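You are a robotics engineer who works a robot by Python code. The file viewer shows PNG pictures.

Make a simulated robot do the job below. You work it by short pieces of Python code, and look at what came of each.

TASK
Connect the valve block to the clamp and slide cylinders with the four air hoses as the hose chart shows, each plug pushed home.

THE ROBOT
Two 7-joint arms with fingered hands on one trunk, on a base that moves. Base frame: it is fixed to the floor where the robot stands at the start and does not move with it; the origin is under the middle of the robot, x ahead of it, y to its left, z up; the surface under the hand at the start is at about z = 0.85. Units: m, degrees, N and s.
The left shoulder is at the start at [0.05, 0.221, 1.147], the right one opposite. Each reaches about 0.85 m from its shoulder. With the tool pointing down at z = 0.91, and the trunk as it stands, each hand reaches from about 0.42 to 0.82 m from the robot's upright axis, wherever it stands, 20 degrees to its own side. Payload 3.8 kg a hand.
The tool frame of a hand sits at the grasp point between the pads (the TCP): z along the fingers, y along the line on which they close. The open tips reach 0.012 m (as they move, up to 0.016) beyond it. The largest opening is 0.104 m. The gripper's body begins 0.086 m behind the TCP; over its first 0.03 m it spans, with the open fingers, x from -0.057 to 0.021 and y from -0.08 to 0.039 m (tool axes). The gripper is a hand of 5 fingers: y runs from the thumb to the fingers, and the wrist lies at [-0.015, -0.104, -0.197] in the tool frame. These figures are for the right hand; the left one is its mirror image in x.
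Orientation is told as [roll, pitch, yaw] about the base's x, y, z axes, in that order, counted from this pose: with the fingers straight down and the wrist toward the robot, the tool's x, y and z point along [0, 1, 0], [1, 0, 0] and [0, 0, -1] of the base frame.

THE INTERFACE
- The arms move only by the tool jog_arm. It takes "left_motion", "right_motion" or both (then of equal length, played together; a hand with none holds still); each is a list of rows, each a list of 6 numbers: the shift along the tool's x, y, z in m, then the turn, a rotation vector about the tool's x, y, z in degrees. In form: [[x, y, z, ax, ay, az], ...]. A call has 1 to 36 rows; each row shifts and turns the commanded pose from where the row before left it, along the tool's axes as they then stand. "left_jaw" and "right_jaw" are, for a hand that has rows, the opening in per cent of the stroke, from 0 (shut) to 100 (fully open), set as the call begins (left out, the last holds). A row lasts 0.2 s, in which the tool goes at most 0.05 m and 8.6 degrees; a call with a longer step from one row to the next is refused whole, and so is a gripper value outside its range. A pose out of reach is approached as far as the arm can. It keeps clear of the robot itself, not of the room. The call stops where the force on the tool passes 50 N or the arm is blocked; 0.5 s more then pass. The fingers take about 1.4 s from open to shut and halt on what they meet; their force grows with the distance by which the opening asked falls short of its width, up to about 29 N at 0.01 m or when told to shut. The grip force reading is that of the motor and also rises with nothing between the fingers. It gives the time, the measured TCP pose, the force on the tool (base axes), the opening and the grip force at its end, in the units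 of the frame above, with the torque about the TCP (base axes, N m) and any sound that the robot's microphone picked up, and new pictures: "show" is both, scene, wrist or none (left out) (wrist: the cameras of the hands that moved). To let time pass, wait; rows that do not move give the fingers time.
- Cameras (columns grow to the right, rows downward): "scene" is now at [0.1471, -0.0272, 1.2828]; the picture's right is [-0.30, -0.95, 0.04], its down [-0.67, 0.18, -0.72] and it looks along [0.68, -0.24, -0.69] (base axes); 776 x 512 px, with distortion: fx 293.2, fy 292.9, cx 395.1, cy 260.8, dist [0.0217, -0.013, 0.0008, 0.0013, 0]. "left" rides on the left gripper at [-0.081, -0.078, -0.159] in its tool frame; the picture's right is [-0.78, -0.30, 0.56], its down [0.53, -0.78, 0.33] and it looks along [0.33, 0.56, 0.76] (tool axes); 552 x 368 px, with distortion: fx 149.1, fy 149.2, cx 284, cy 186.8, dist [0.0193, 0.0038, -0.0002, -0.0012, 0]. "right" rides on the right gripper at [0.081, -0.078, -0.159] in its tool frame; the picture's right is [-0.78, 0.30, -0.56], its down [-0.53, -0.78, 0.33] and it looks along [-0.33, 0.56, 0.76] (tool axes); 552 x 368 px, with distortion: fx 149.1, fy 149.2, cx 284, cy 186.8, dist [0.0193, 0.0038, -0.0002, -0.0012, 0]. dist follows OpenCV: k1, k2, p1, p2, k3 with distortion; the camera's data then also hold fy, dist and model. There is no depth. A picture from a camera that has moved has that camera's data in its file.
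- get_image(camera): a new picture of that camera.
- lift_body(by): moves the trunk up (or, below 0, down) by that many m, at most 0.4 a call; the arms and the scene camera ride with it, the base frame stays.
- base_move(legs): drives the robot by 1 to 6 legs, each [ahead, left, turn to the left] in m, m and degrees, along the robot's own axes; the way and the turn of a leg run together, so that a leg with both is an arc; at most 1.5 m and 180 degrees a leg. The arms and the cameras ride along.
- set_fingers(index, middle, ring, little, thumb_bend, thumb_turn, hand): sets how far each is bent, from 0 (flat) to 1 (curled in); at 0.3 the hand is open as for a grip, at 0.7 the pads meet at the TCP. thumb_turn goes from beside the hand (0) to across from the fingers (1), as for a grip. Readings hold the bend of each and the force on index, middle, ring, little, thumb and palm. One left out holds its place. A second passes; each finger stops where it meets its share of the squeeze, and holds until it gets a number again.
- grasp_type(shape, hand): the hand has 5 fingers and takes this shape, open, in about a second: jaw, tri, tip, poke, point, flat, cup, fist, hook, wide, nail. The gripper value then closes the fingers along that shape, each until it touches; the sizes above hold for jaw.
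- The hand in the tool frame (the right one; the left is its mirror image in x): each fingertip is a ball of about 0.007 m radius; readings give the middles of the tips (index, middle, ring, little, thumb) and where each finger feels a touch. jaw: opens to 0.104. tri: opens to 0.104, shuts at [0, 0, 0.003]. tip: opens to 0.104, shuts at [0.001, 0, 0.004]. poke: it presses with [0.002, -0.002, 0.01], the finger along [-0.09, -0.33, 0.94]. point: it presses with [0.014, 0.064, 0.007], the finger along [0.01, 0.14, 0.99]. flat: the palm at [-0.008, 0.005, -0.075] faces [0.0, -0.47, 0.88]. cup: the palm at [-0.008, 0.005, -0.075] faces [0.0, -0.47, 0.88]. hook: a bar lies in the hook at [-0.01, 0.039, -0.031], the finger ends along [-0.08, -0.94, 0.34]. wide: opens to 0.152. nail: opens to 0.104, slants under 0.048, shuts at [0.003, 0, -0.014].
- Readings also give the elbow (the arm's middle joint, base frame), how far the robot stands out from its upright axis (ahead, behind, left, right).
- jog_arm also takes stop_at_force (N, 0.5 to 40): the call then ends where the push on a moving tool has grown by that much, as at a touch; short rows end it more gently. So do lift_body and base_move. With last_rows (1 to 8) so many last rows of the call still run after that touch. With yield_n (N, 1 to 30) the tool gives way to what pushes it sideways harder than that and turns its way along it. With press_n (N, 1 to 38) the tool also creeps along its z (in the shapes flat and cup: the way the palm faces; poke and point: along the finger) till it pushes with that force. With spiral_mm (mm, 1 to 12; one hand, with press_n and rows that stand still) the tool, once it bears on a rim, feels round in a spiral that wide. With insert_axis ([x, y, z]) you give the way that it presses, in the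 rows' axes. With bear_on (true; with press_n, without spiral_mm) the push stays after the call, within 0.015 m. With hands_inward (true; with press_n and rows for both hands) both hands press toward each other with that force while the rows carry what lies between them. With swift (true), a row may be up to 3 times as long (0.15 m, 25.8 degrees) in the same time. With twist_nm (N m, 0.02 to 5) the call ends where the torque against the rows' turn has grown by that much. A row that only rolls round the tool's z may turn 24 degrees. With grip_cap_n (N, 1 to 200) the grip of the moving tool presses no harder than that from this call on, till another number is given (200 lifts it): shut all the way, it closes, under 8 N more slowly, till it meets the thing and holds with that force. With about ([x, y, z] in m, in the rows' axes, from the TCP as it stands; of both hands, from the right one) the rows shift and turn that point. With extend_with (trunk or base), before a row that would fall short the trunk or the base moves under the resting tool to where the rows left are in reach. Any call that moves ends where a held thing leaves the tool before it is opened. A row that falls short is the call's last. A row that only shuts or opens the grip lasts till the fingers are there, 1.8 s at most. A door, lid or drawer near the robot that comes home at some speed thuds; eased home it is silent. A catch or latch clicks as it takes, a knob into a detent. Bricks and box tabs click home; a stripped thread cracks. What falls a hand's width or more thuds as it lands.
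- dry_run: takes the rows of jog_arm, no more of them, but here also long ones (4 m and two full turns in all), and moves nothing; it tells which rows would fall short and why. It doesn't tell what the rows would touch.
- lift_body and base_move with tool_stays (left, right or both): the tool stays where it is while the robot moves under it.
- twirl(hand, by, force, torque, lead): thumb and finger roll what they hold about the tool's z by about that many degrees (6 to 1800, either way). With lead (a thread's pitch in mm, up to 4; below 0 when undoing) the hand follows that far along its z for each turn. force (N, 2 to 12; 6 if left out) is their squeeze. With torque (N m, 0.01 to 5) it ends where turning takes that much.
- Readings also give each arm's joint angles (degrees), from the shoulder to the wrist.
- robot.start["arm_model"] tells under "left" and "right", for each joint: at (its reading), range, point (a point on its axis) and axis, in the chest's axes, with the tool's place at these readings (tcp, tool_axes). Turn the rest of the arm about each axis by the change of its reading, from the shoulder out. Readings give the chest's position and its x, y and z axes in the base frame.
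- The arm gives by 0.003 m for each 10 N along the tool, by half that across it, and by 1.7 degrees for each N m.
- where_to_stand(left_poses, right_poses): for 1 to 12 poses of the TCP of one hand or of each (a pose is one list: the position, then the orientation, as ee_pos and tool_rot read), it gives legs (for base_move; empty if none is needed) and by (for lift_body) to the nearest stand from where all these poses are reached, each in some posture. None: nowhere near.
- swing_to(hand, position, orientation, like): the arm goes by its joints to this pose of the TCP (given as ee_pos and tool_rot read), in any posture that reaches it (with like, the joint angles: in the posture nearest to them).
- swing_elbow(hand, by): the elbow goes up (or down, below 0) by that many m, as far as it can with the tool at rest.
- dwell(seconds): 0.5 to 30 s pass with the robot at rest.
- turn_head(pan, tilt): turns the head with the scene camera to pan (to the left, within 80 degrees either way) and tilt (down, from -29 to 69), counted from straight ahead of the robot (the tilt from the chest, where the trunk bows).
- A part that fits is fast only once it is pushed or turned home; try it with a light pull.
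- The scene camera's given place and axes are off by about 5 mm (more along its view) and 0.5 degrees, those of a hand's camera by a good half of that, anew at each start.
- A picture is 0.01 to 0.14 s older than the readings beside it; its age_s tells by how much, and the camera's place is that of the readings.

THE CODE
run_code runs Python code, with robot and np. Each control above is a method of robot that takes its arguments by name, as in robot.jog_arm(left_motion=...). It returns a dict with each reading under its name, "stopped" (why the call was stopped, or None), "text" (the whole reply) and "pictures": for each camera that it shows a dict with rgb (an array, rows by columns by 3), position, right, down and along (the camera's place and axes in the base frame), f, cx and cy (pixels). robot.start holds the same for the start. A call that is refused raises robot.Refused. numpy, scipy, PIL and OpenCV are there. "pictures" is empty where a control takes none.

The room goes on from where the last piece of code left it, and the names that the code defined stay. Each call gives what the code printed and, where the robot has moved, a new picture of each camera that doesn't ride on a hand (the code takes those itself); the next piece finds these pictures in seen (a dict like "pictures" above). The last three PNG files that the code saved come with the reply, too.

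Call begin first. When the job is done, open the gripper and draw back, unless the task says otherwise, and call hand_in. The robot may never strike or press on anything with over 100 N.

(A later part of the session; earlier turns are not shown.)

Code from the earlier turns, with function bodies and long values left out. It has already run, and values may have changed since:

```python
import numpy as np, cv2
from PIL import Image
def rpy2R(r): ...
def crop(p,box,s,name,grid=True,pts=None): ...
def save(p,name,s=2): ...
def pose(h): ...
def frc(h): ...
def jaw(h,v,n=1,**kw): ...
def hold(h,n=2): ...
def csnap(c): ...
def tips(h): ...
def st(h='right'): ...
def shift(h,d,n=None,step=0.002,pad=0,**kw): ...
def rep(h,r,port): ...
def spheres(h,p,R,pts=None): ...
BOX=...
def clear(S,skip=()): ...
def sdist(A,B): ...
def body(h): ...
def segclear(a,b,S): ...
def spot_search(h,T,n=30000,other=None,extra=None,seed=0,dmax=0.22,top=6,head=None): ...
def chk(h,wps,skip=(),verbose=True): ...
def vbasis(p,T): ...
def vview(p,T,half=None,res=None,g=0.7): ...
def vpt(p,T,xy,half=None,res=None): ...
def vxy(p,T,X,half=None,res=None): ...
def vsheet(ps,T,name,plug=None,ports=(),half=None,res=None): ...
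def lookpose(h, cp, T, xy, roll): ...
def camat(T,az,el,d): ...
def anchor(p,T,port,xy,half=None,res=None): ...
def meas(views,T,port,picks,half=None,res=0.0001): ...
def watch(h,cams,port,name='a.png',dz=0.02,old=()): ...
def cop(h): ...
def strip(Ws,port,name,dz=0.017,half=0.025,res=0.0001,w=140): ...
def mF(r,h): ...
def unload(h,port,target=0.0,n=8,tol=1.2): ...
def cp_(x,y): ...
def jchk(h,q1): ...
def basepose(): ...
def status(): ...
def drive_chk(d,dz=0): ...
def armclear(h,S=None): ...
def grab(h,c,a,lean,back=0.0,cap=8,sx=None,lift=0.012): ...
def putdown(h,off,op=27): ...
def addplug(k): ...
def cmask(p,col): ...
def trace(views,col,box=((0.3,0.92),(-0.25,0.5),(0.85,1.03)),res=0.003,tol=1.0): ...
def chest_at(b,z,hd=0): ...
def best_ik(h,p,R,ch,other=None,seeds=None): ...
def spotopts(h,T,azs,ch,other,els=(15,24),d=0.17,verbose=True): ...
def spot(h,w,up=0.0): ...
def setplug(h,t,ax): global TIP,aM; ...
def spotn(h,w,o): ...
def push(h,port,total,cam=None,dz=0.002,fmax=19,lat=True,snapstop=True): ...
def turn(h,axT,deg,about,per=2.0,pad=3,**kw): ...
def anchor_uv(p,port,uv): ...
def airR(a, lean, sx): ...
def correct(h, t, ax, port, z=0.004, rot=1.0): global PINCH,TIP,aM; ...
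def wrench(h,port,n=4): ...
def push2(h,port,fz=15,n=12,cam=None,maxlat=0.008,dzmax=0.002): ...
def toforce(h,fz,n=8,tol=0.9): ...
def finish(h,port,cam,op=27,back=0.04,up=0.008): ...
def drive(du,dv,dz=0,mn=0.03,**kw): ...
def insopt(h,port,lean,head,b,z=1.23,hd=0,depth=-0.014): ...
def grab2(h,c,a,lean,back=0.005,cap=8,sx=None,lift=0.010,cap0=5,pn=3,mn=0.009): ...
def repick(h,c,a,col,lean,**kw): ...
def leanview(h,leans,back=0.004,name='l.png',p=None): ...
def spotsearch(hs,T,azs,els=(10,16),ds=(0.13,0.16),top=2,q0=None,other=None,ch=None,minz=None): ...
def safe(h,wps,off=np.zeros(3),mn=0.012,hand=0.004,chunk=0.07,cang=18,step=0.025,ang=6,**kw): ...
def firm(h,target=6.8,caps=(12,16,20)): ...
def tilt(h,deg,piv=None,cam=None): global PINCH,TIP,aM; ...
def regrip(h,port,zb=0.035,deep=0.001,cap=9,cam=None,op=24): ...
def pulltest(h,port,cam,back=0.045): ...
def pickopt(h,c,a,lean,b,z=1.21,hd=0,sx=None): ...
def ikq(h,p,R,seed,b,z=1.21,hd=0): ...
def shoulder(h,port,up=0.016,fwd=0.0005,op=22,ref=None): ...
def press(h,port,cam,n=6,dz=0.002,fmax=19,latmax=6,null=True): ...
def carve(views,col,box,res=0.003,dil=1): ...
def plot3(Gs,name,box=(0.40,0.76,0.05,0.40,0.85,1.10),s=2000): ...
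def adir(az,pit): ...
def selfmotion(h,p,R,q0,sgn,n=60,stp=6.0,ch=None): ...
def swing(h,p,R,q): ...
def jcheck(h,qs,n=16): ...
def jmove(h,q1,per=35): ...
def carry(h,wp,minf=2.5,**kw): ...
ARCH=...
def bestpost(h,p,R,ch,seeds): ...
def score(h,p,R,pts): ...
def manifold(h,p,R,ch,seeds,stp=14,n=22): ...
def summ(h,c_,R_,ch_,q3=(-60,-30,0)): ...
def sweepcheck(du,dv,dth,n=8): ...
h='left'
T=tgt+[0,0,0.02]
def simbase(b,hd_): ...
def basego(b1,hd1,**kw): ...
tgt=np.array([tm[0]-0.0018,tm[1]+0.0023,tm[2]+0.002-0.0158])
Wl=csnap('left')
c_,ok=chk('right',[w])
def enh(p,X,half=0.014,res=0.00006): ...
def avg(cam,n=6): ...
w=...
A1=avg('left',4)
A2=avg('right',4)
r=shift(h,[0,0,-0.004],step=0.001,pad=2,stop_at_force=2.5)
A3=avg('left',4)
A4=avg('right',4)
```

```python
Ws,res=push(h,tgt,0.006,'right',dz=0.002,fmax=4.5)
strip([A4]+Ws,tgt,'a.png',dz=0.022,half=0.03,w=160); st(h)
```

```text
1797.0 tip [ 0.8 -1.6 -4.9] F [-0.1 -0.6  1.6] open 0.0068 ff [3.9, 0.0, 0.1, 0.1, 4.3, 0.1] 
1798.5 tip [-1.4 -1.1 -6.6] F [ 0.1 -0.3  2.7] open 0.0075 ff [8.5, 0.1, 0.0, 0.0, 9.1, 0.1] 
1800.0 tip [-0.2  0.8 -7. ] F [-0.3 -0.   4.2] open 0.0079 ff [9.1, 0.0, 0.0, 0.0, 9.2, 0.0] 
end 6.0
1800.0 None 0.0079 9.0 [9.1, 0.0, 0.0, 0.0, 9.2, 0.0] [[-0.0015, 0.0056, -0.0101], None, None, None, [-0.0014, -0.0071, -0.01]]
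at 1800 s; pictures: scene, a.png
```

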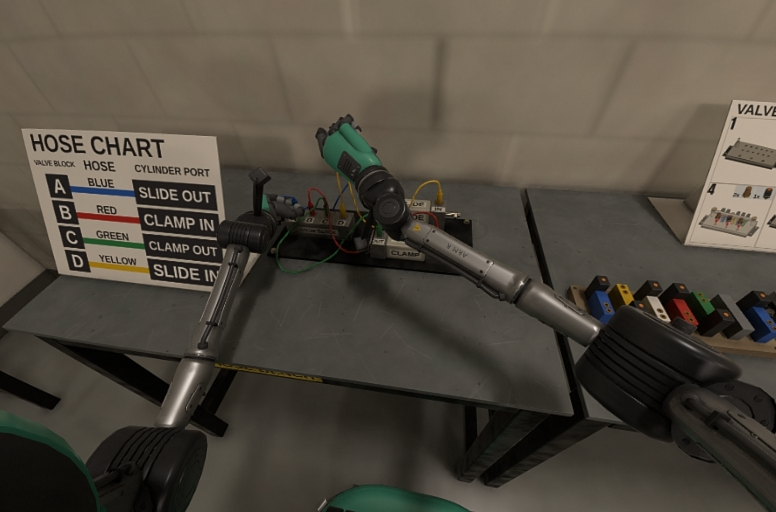

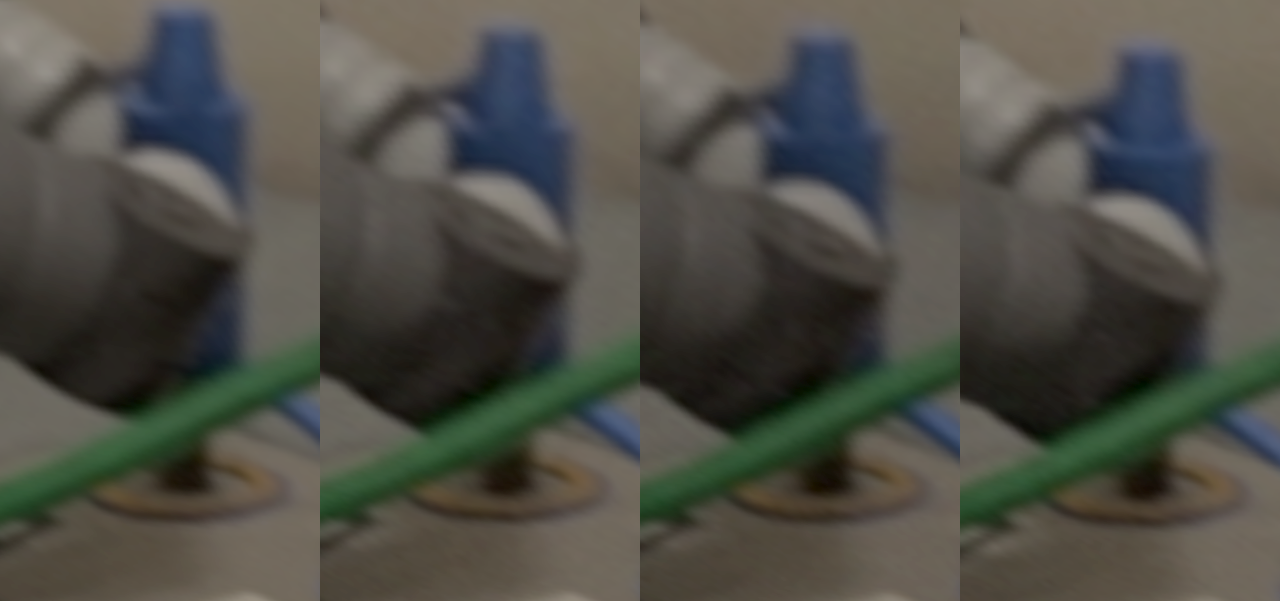

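```python
shift(h,[0,0,0.001],pad=1)
ok=tilt(h,14); print(ok); W0=csnap('right'); st(h); print(armclear(h))
if ok:
    jaw(h,0,1,grip_cap_n=11)
    Ws,res=push2(h,tgt,fz=9,n=2,cam='right',dzmax=0.0025)
    strip([W0]+Ws,tgt,'a.png',dz=0.022,half=0.03,w=200)
```

```text
arm-arm 0.045 [('chart', (0.02, 2)), ('valve', (0.036, 0))] [('plugB', (0.008, 1)), ('valve', (0.009, 6))]
1802.4 tip [-0.8 -1.7 -8.6] F [ 0.4 -0.4  2.7] open 0.0078 ff [8.6, 0.0, 0.0, 0.0, 8.7, 0.1] 
True
1802.4 None 0.0078 9.4 [8.6, 0.0, 0.0, 0.0, 8.7, 0.1] [[-0.0019, 0.0059, -0.0092], None, None, None, [-0.002, -0.0072, -0.0106]]
(0.024, 'chart', 13)
1805.9 tip [ -1.6  -0.7 -10.5] F [-0.5 -0.8  3.1] Mj [-0.01  0.02] lat [-1.1  0.4] ff [9.7, 0.0, 0.0, 0.1, 10.4, 0.0]  
1808.0 tip [ -0.2   1.1 -10.1] F [ 0.  -0.8  5.2] Mj [-0.01  0.  ] lat [-1.1  0.4] ff [10.2, 0.0, 0.0, 0.0, 11.1, 0.1]  
end
at 1808 s; pictures: scene, a.png
```

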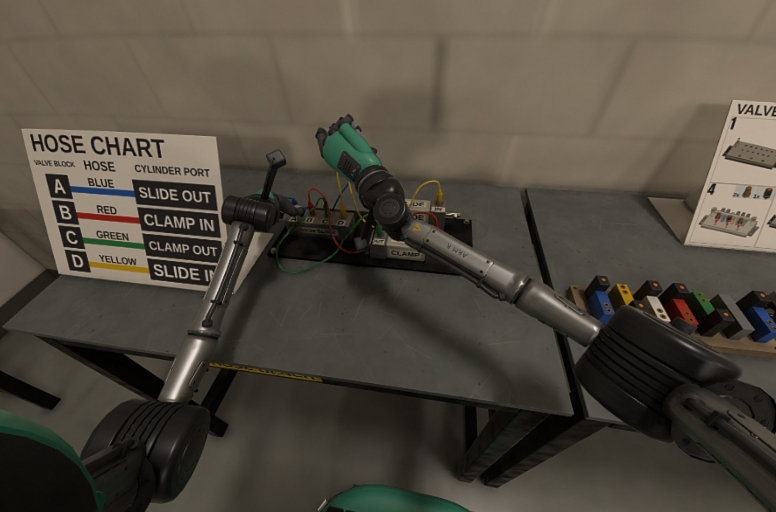

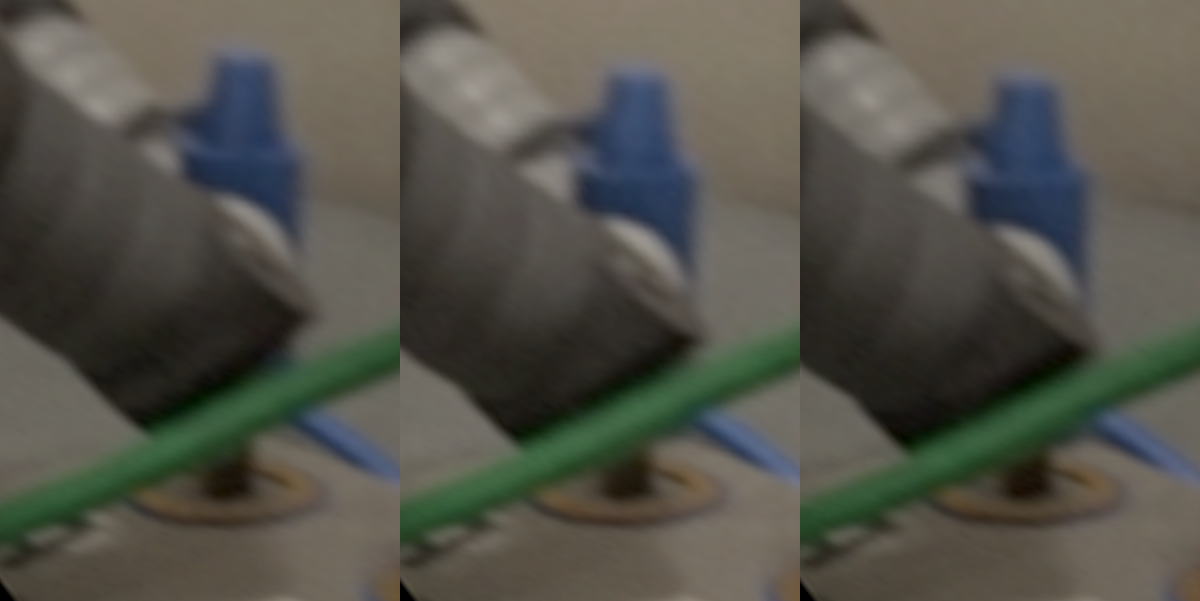

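```python
Ws,res=push2(h,tgt,fz=8,n=2,cam='right',dzmax=0.002); st(h)
strip(Ws+[csnap('left')],tgt,'a.png',dz=0.022,half=0.03,w=220)
print(np.round((tips(h)[[0,4]]-tgt)*1000,1))
```

```text
1810.5 tip [ -0.6   0.  -12.2] F [-0.5 -0.2  6. ] Mj [-0.   -0.02] lat [0. 0.] ff [11.1, 0.0, 0.0, 0.0, 11.5, 0.0]  
1812.2 tip [ -0.4   0.4 -13.5] F [-1.1 -1.1  6.9] Mj [-0.01 -0.02] lat [0. 0.] ff [11.0, 0.0, 0.0, 0.1, 12.3, 0.1]  
end
1812.2 None 0.0081 11.1 [11.0, 0.0, 0.0, 0.1, 12.3, 0.1] [[-0.0031, 0.0062, -0.0095], None, None, None, [-0.002, -0.0066, -0.0075]]
[[ 3.7  7.7 20.6]
 [-8.7 -9.8 20.3]]
at 1812 s; pictures: scene, a.png
```

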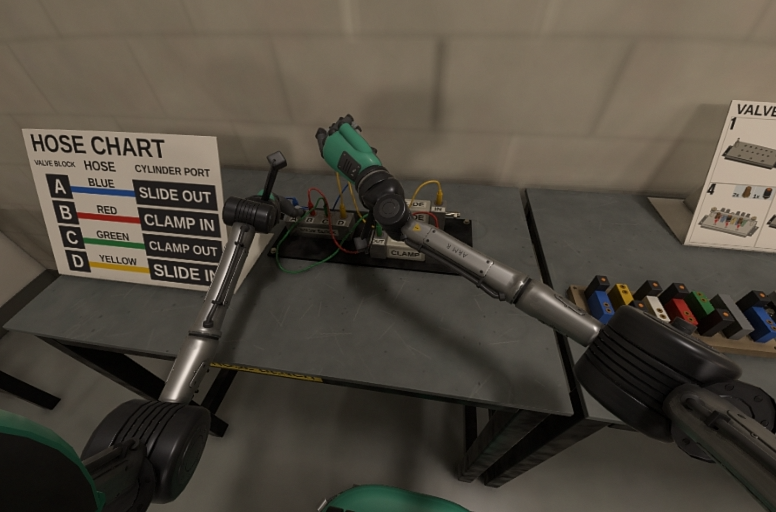

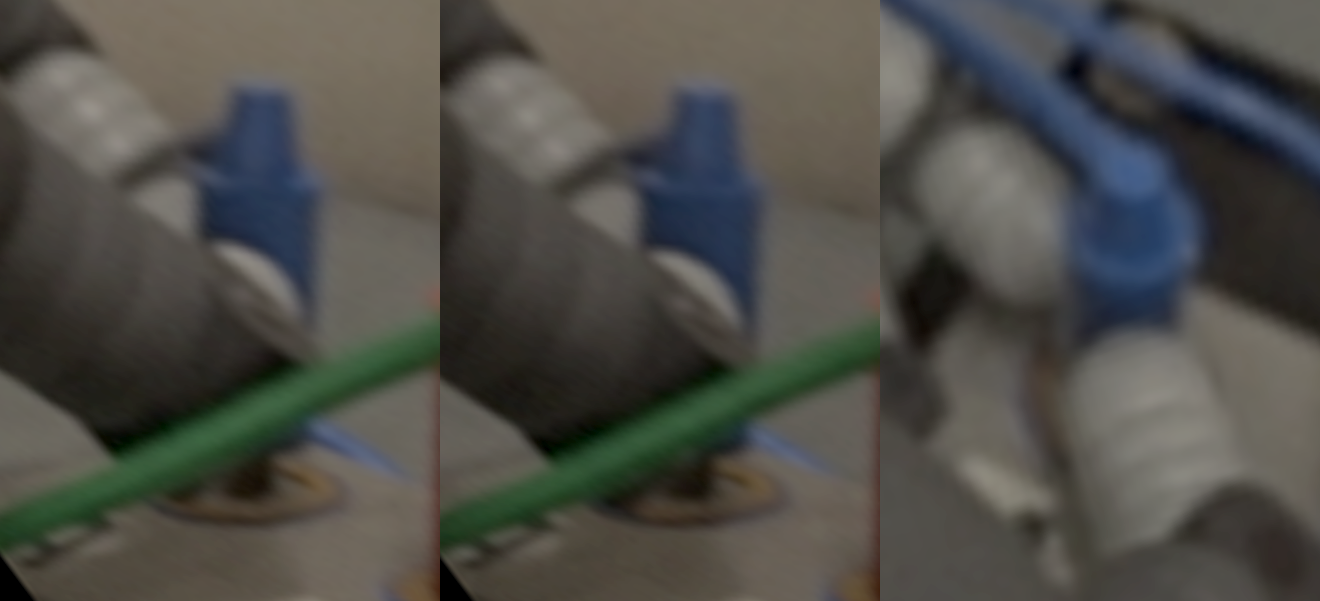

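```python
shift(h,[0,0,0.003],pad=1)
ms=[]
for i in range(2): hold(h,1); ms.append(tips(h)[[0,4]].mean(0))
ref=np.mean(ms,0)-tgt; print(np.round(ref*1000,1))
jaw(h,18); mid=np.array([-0.0035,-0.0015,-0.0143]); ms=[]
for i in range(2): hold(h,1); p,R=pose(h); ms.append(p+R@mid)
hd=R[:,2]*[1,1,0]; hd/=np.linalg.norm(hd)
d=tgt+np.r_[ref[:2],0.0415]+hd*0.003-np.mean(ms,0); print(np.round(d*1000,1))
W0=[csnap('right'),csnap('left')]
r=shift(h,d,step=0.003,pad=2); print(frc(h))
W1=[csnap('right'),csnap('left')]
strip(W0+W1,tgt,'a.png',dz=0.027,half=0.035,w=180)
```

```text
[-2.7 -1.1 20.5]
[ 2.  -0.3 21.1]
[ 0.1012 -0.1725 -0.1   ]
at 1819 s; pictures: scene, a.png
```

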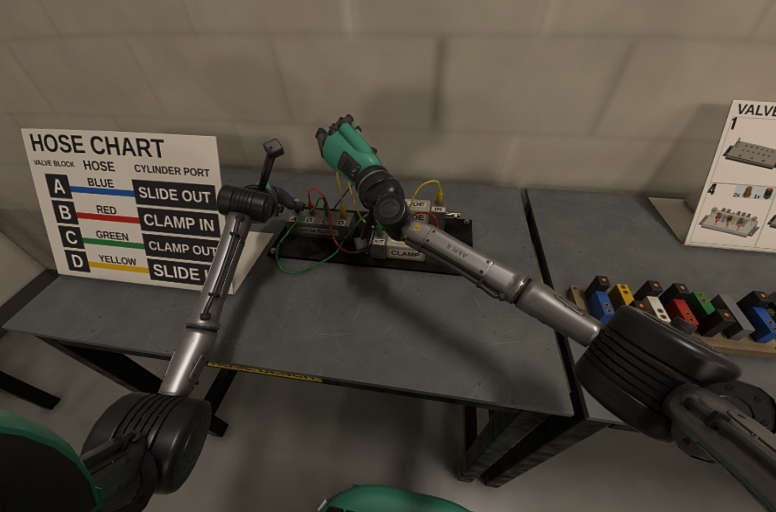

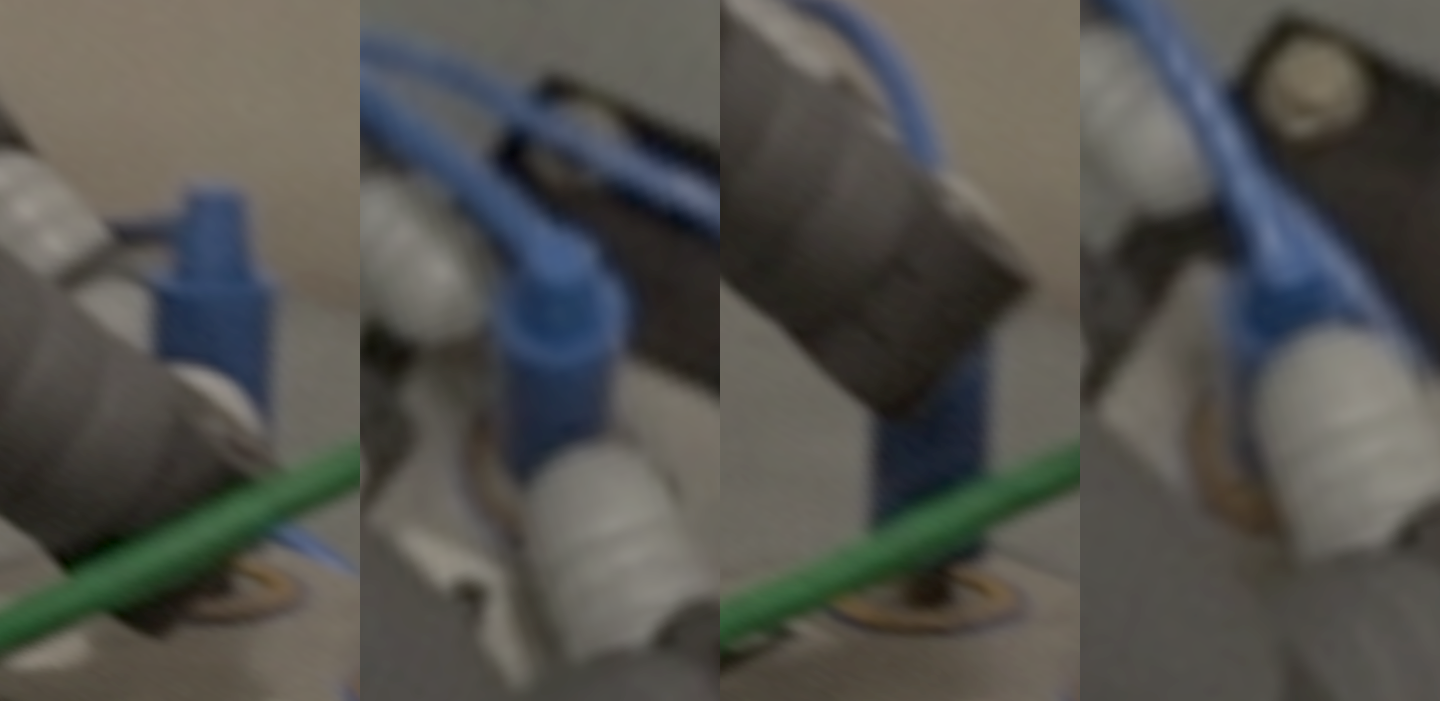

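```python
p,R=pose(h)
shift(h,hd*0.0012-R[:,1]*0.0018,pad=2)
jaw(h,0,4,grip_cap_n=8); st(h); print(np.round(frc(h),1),np.round((tips(h)[[0,4]].mean(0)-tgt)*1000,1))
strip([csnap('right'),csnap('left')],tgt,'a.png',dz=0.025,half=0.035,w=250)
```

```text
1821.5 None 0.0052 7.9 [6.6, 0.0, 0.0, 0.1, 6.6, 0.1] [[0.0001, 0.0038, -0.0071], None, None, None, [0.0008, -0.0078, -0.0066]]
[-0.9  1.2  0.9] [ 0.2 -5.7 40.6]
at 1822 s; pictures: scene, a.png
```

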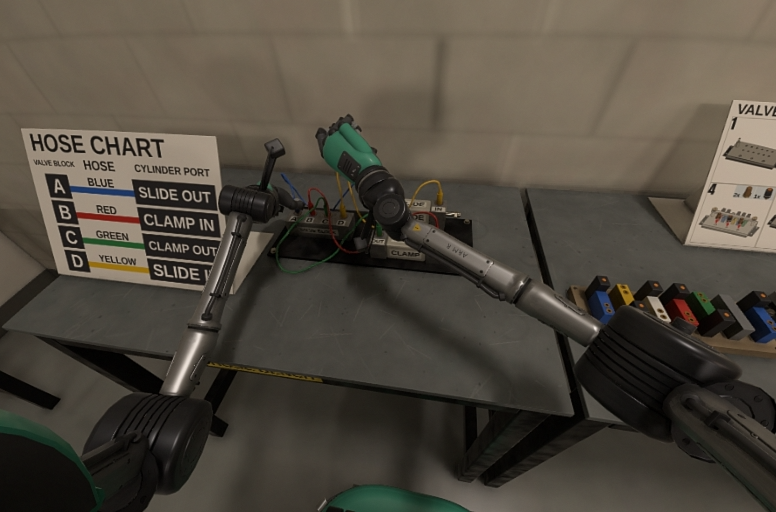

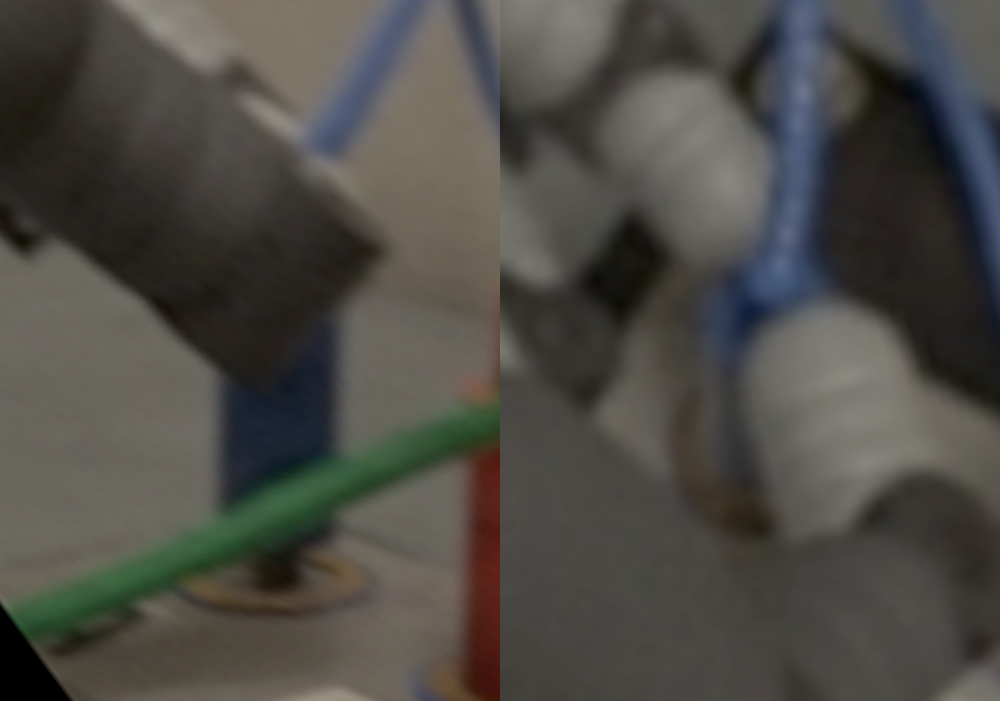

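```python
jaw(h,16); shift(h,hd*0.0007+[0,0,0.0028],pad=2)
jaw(h,0,4,grip_cap_n=8); st(h); print(np.round(frc(h),1),np.round((tips(h)[[0,4]].mean(0)-tgt)*1000,1))
strip([csnap('right'),csnap('left')],tgt,'a.png',dz=0.025,half=0.035,w=250)
```

```text
1825.7 None 0.0011 3.5 [4.5, 0.0, 0.0, 0.1, 3.2, 0.0] [[-0.001, 0.0015, -0.0123], None, None, None, [-0.0017, -0.0045, -0.0139]]
[1.  0.4 0.2] [-0.5 -5.3 42.2]
at 1826 s; pictures: scene, a.png
```

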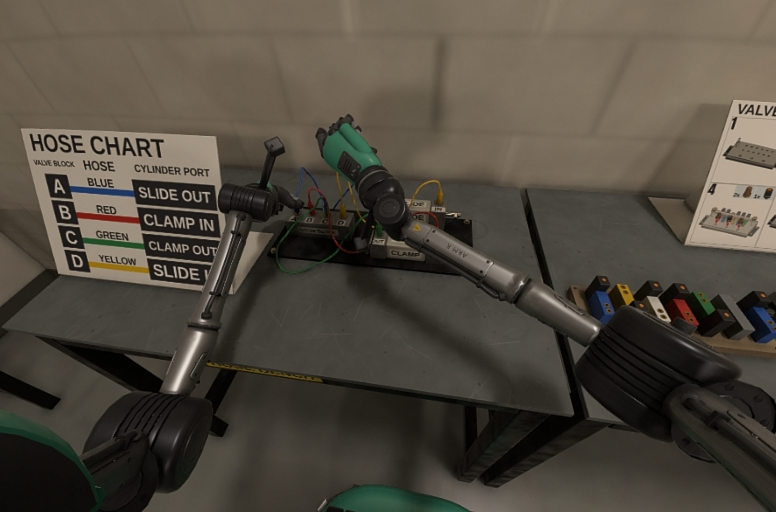

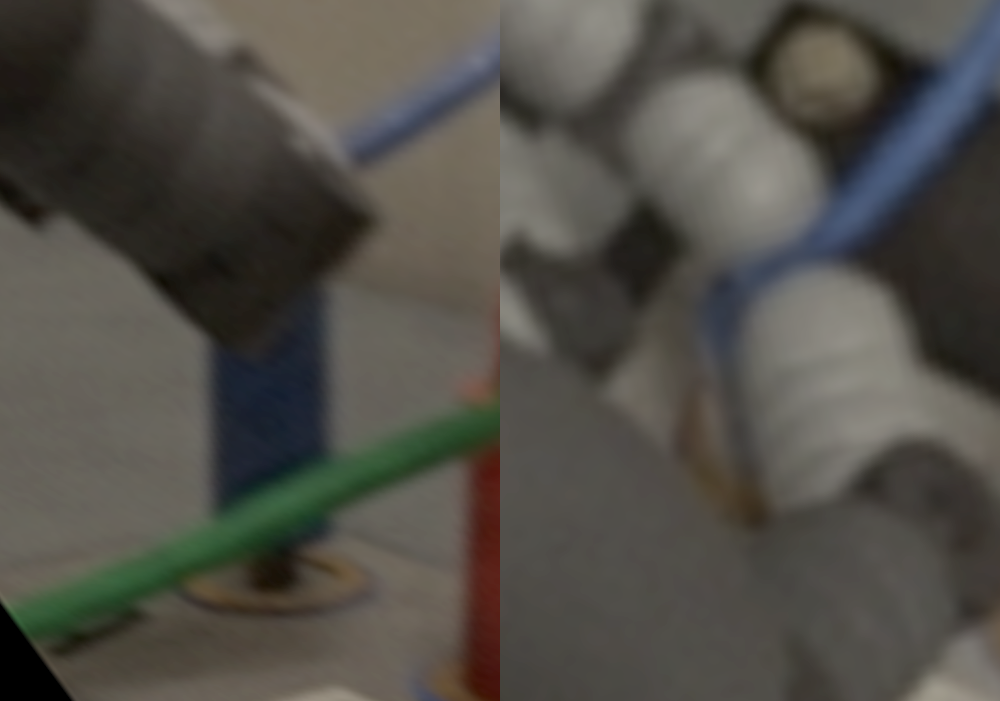

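```python
Ws,res=press(h,tgt,'right',n=8,dz=0.0025)
strip(Ws,tgt+[0.002,-0.002,0],'a.png',dz=0.022,half=0.032,w=100)
```

```text
1827.7 F [1.1 0.4 3.7] Mj [-0.03  0.03] open 0.0011 ff [8.8, 0.0, 0.1, 0.0, 6.9, 0.1] balls [-0.8 -5.1 41.4] 
1829.4 F [2.7 0.4 6.7] Mj [-0.03  0.06] open 0.0012 ff [12.1, 0.0, 0.1, 0.0, 7.6, 0.1] balls [-0.5 -6.5 41.3] 
1831.1 F [ 1.6 -0.   9. ] Mj [-0.02  0.02] open 0.0019 ff [12.7, 0.0, 0.0, 0.1, 9.7, 0.0] balls [-0.  -6.  41.9] 
1832.8 F [ 0.9 -0.2 10.2] Mj [-0.03 -0.01] open 0.0016 ff [13.4, 0.0, 0.1, 0.0, 10.9, 0.1] balls [ 1.1 -5.2 41. ] 
1834.3 F [ 2.5  0.2 12.9] Mj [-0.03  0.07] open 0.0023 ff [16.3, 0.1, 0.0, 0.1, 11.3, 0.0] balls [ 0.2 -4.7 40.3] 
1836.0 F [1.3 0.2 9.9] Mj [-0.03  0.02] open 0.0021 ff [12.0, 0.1, 0.0, 0.0, 11.2, 0.1] balls [ 1.8 -5.1 36.2] SNAP
snap
at 1836 s; pictures: scene, a.png
```

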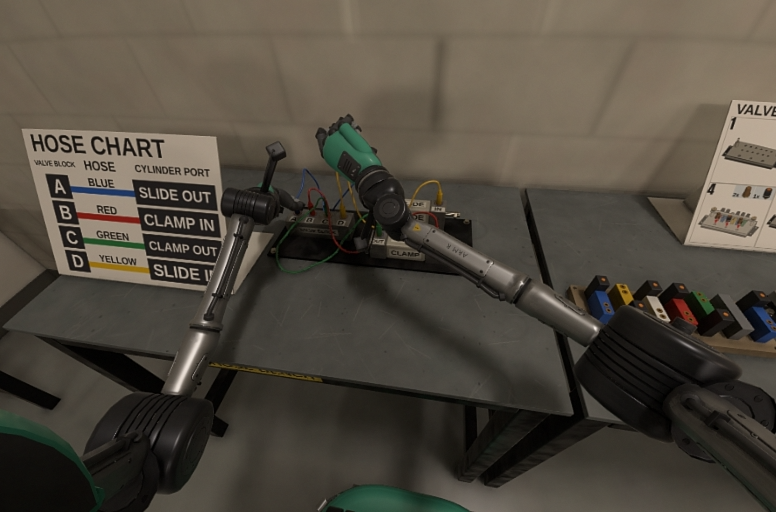

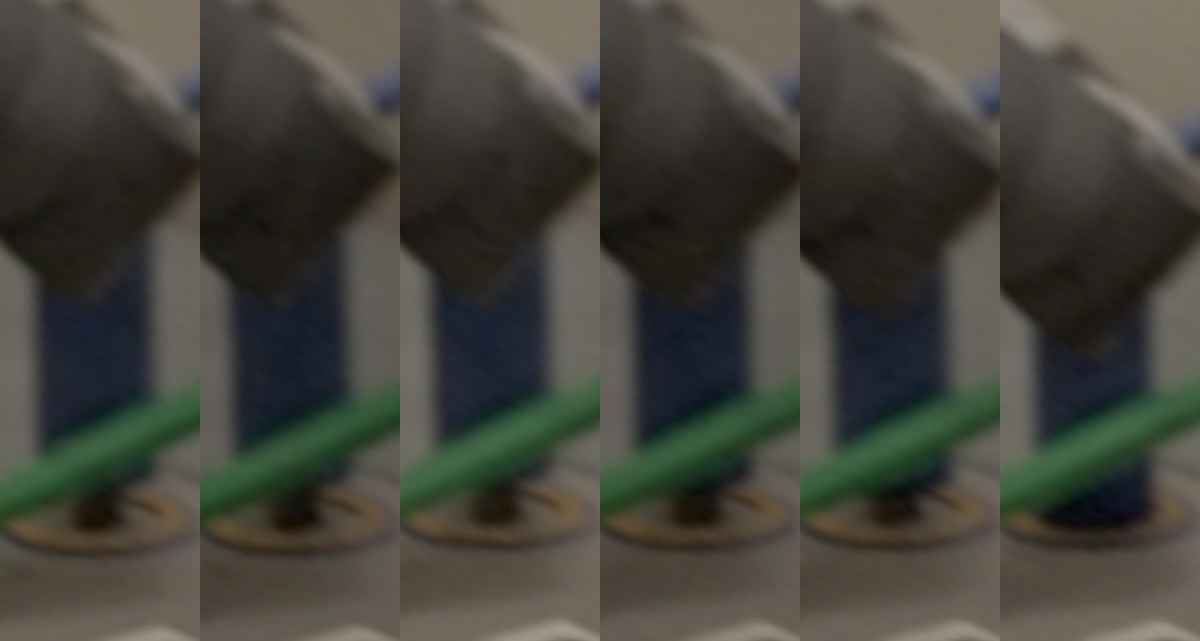

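```python
Ws=pulltest(h,tgt+[-0.0003,-0.003,0.001],'right',back=0.02); addplug('A')
strip(Ws,tgt+[0.002,-0.002,0],'a.png',dz=0.027,half=0.04,w=220); print(armclear(h))
save(csnap('left'),'b.png',2)
```

```text
toforce 1.0 [-0.2 -0.3  1.6] 0.0015
1845.2 None 0.0067 8.9 [8.8, 0.1, 0.0, 0.0, 9.9, 0.0] [[-0.0027, 0.0049, -0.0098], None, None, None, [-0.0009, -0.0075, -0.0104]]
toforce -3.0 [-0.3  0.8 -2.9] 0.0055
toforce 1.0 [ 1.   0.6 -0. ] 0.0055
1852.8 tip [-12.9   8.1   6.8] F [ 0.4  0.  -0.3] open 0.0252 ff [0.0, 0.0, 0.0, 0.1, 0.1, 0.1] 
(0.016, 'chart', 12)
at 1854 s; pictures: scene, a.png, b.png
```

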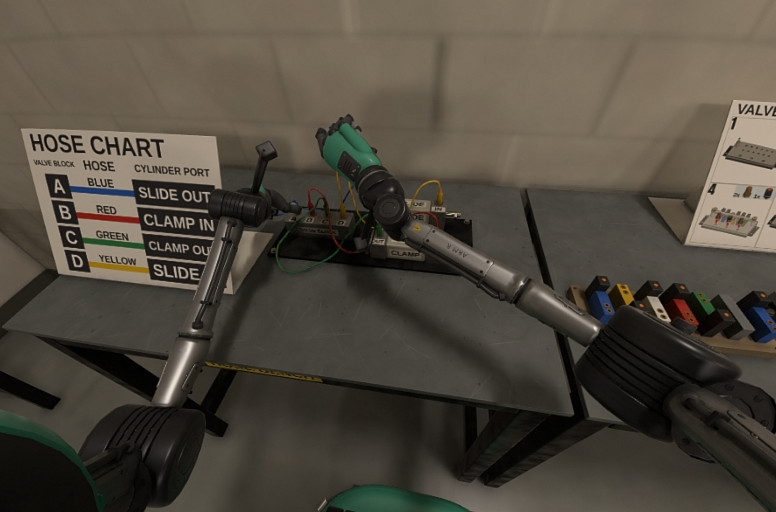

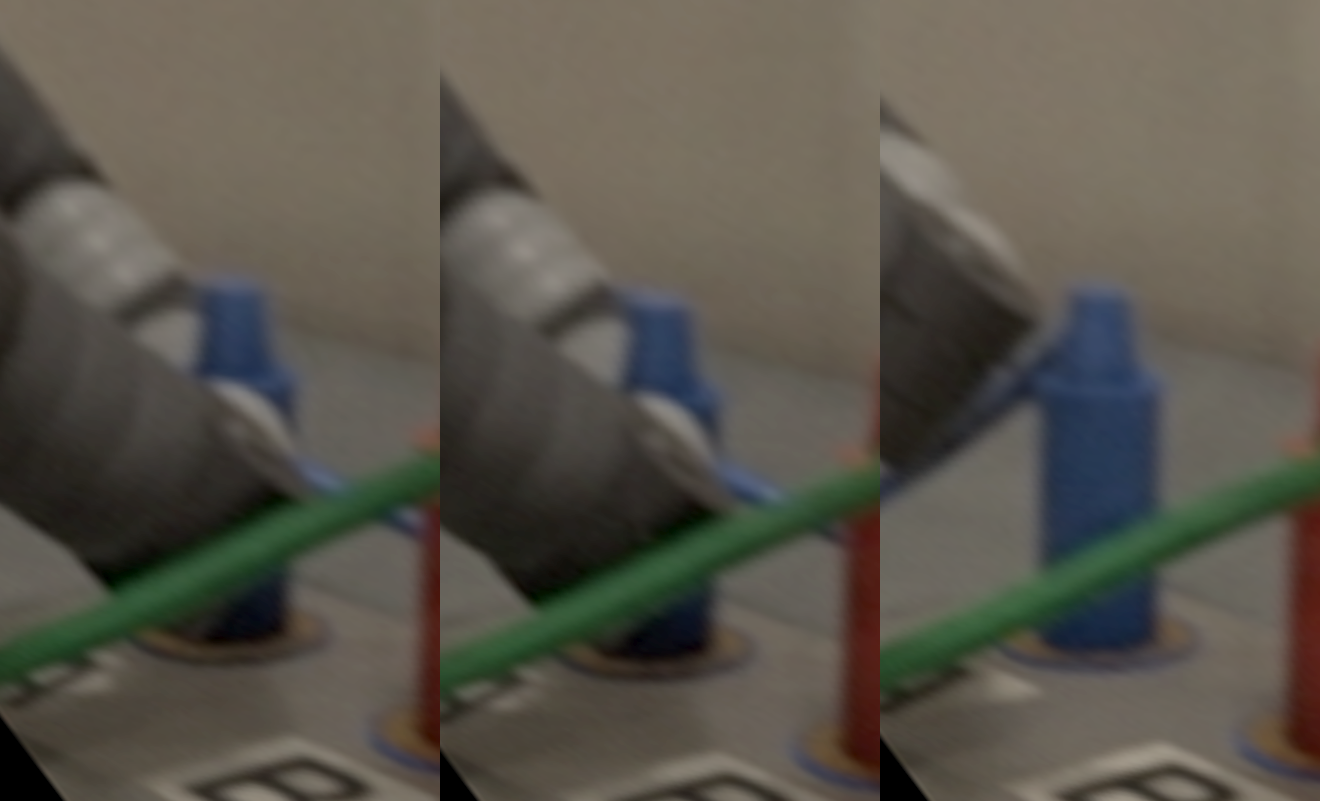

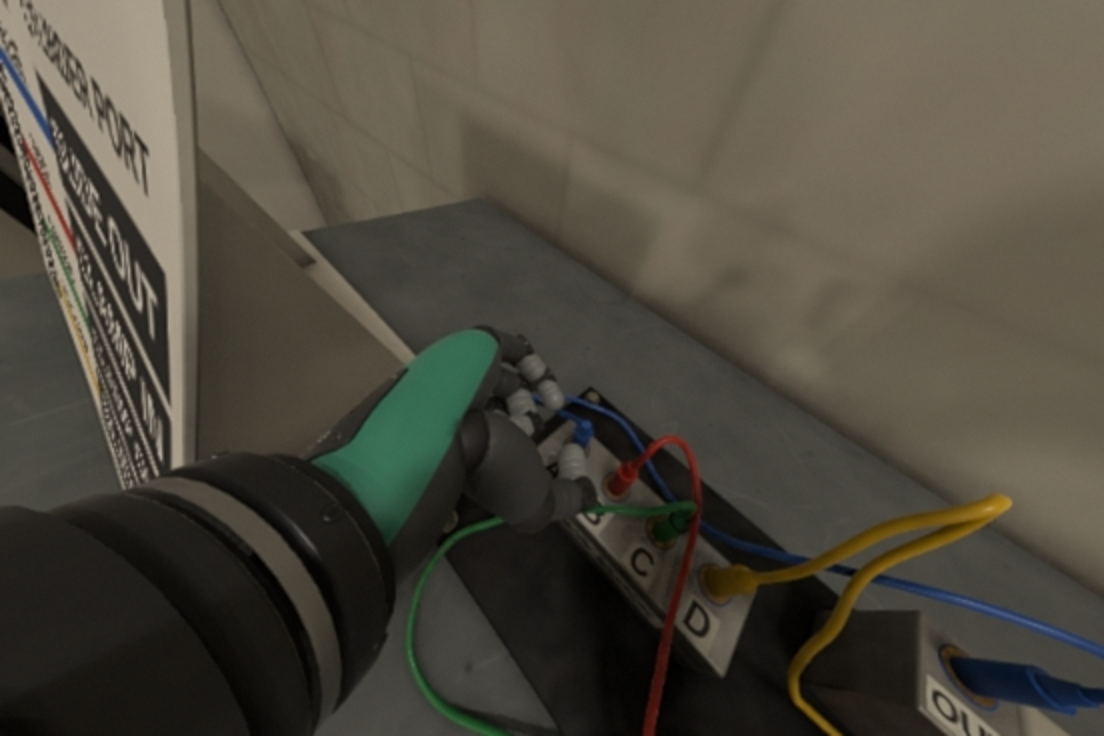

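```python
safe('right',[(pose('right')[0]+[0,-0.03,0.07],None),([0.60,-0.04,1.20],rpy2R([-80,-20,85]))],mn=0.015,chunk=0.08,step=0.025)
p,R=pose(h)
ww=[(p+[-0.008,-0.004,0.03],None),(p+[-0.012,-0.012,0.075],None),([0.60,0.26,1.09],rpy2R([-40,0,52]))]
BOX.update(ARCH)
for i in (1,2,3): chk(h,ww[:i])
for k in ARCH: BOX.pop(k)
for w in ww:
    ok=safe(h,[w],mn=0.009,chunk=0.04,step=0.012,stop_at_force=4)
    if not ok: break
hold(h); La=csnap(h); crop(La,(220,150,420,340),5,'a.png'); crop(csnap('scene'),(240,140,500,300),4,'b.png')
```

```text
right p [ 0.6005 -0.04    1.2014] [-80.2 -20.   85.3] q [84.9, 43.1, -78.3, 112.9, -1.9, -33.5, 15.3] clr (0.217, 'other', 20) 0.254 ff [0.0, 0.1, 0.0, 0.0, 0.0, 0.1]
chk [('archR2', (0.007, 3)), ('chart', (0.011, 12)), ('plugA', (0.014, 0))] arm-arm 0.241 ikerr 0.0 q [ 22.  18.   5. 101.   1. -66.  77.] | every row is in reach
chk [('chart', (-0.0, 11)), ('archR2', (0.007, 3)), ('plugA', (0.014, 0))] arm-arm 0.224 ikerr 0.0 q [ 26.  19.   4. 105.   1. -73.  76.] | every row is in reach
chk [('chart', (-0.0, 11)), ('archR2', (0.007, 3)), ('plugA', (0.014, 0))] arm-arm 0.187 ikerr 0.0 q [ 36.  21.   1. 112.   9. -92.  69.] | every row is in reach
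left p [0.6308 0.3174 0.9623] [-45.3  -1.   61.2] q [22.0, 19.1, 4.2, 101.3, 1.0, -65.6, 77.6] clr (0.01, 'chart', 12) 0.242 ff [0.1, 0.1, 0.0, 0.0, 0.0, 0.0]
ABORT (0.005, 'chart', 11) ('chart', (0.033, 8)) 0.23227813284840962 at [0.6293 0.3129 0.9846] [-45.  -1.  61.] [ 24.  19.   4. 103.   1. -69.  77.]
at 1860 s; pictures: scene, a.png, b.png
```

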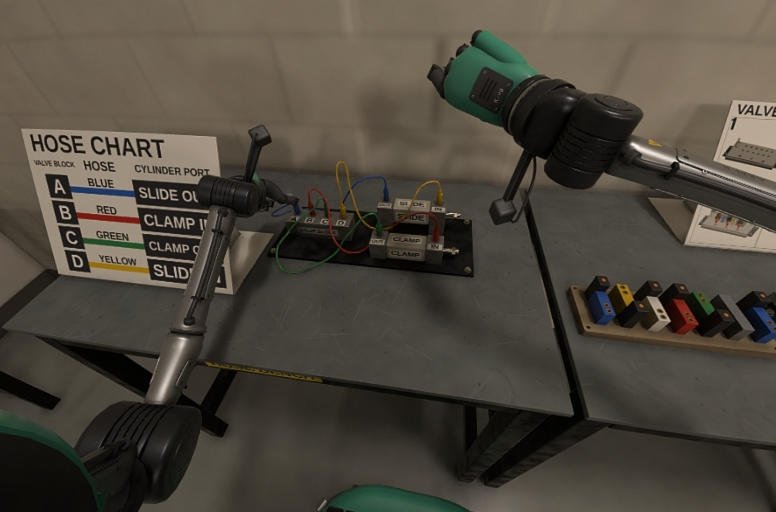

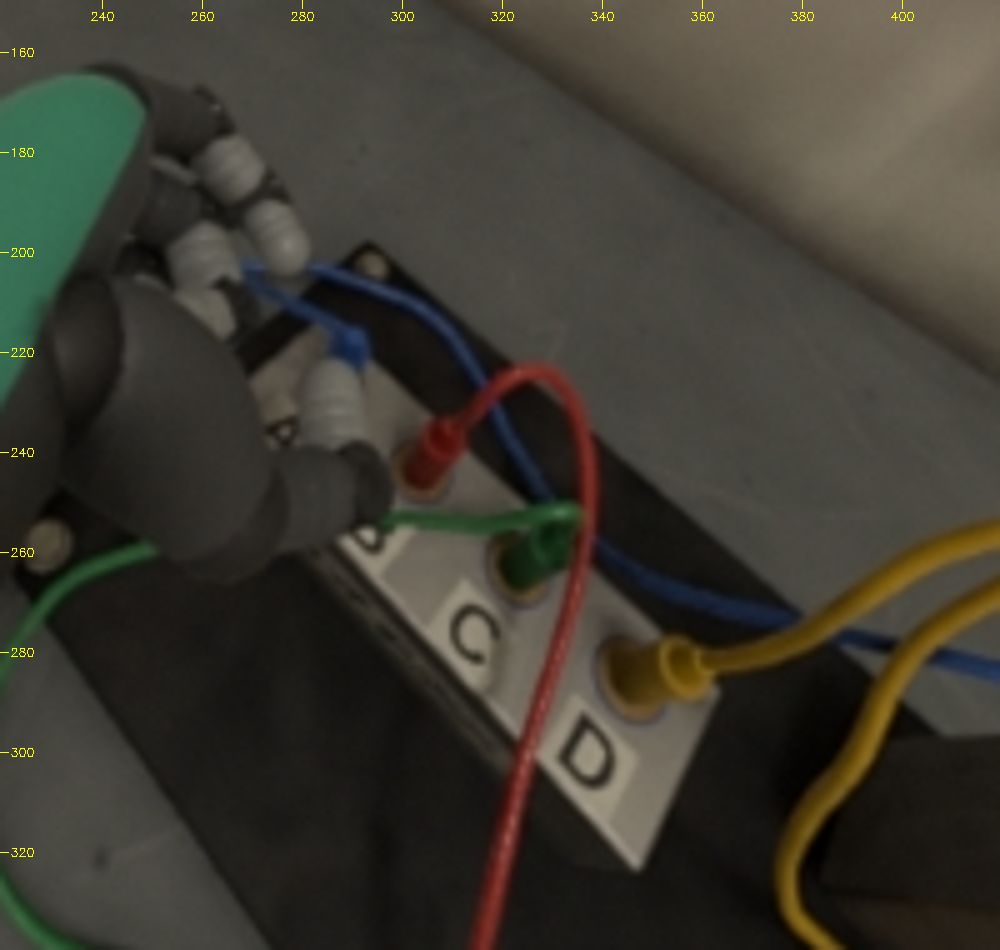

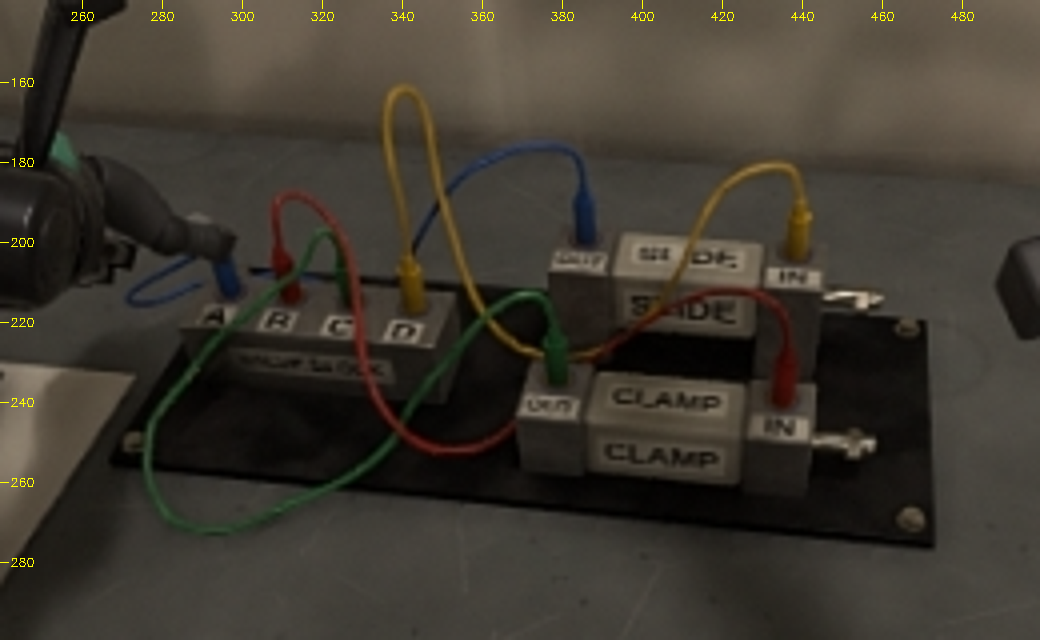

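```python
p,R=pose(h)
ww=[(p+[0.0,0.0,0.018],rpy2R([-45,0,72])),(p+[0,-0.008,0.05],rpy2R([-45,0,75])),([0.61,0.26,1.09],rpy2R([-40,0,62])),([0.52,0.22,1.12],rpy2R([-30,-10,40]))]
BOX.update(ARCH)
for i in (1,2,3,4): chk(h,ww[:i])
for k in ARCH: BOX.pop(k)
for w in ww[:3]:
    ok=safe(h,[w],mn=0.009,chunk=0.04,step=0.012,stop_at_force=4)
    if not ok: break
hold(h); La=csnap(h); crop(La,(220,150,420,340),5,'a.png'); crop(csnap('scene'),(240,140,500,300),4,'b.png')
```

```text
chk [('archR2', (0.009, 3)), ('chart', (0.009, 11)), ('plugA', (0.032, 0))] arm-arm 0.222 ikerr 0.0 q [ 26.  15.   2. 102. -11. -74.  87.] | every row is in reach
chk [('archR2', (0.009, 3)), ('chart', (0.009, 11)), ('plugA', (0.032, 0))] arm-arm 0.204 ikerr 0.0 q [ 30.  14.   0. 103. -15. -80.  88.] | every row is in reach
chk [('archR2', (0.009, 3)), ('chart', (0.009, 11)), ('plugA', (0.032, 0))] arm-arm 0.172 ikerr 0.0 q [ 39.  15.  -1. 109.  -4. -95.  74.] | every row is in reach
chk [('archR2', (0.009, 3)), ('chart', (0.009, 11)), ('plugA', (0.032, 0))] arm-arm 0.157 ikerr 0.0 q [  34.   21.   -2.  129.    9. -104.   57.] | every row is in reach
left p [0.6315 0.3181 0.9802] [-45.1   0.   72.1] q [25.7, 14.6, 2.3, 102.0, -11.7, -73.8, 86.4] clr (0.009, 'chart', 11) 0.224 ff [0.0, 0.1, 0.1, 0.0, 0.1, 0.1]
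left p [0.6315 0.3101 1.0123] [-45.    0.1  74.7] q [29.5, 13.0, 0.9, 103.6, -15.0, -80.0, 87.2] clr (0.01, 'chart', 11) 0.206 ff [0.0, 0.1, 0.0, 0.0, 0.0, 0.0]
left p [0.6099 0.2603 1.0901] [-40.1   0.   62.2] q [38.6, 14.3, -1.2, 109.9, -5.1, -94.7, 74.1] clr (0.053, 'chart', 11) 0.172 ff [0.0, 0.1, 0.0, 0.0, 0.0, 0.1]
at 1869 s; pictures: scene, a.png, b.png
```

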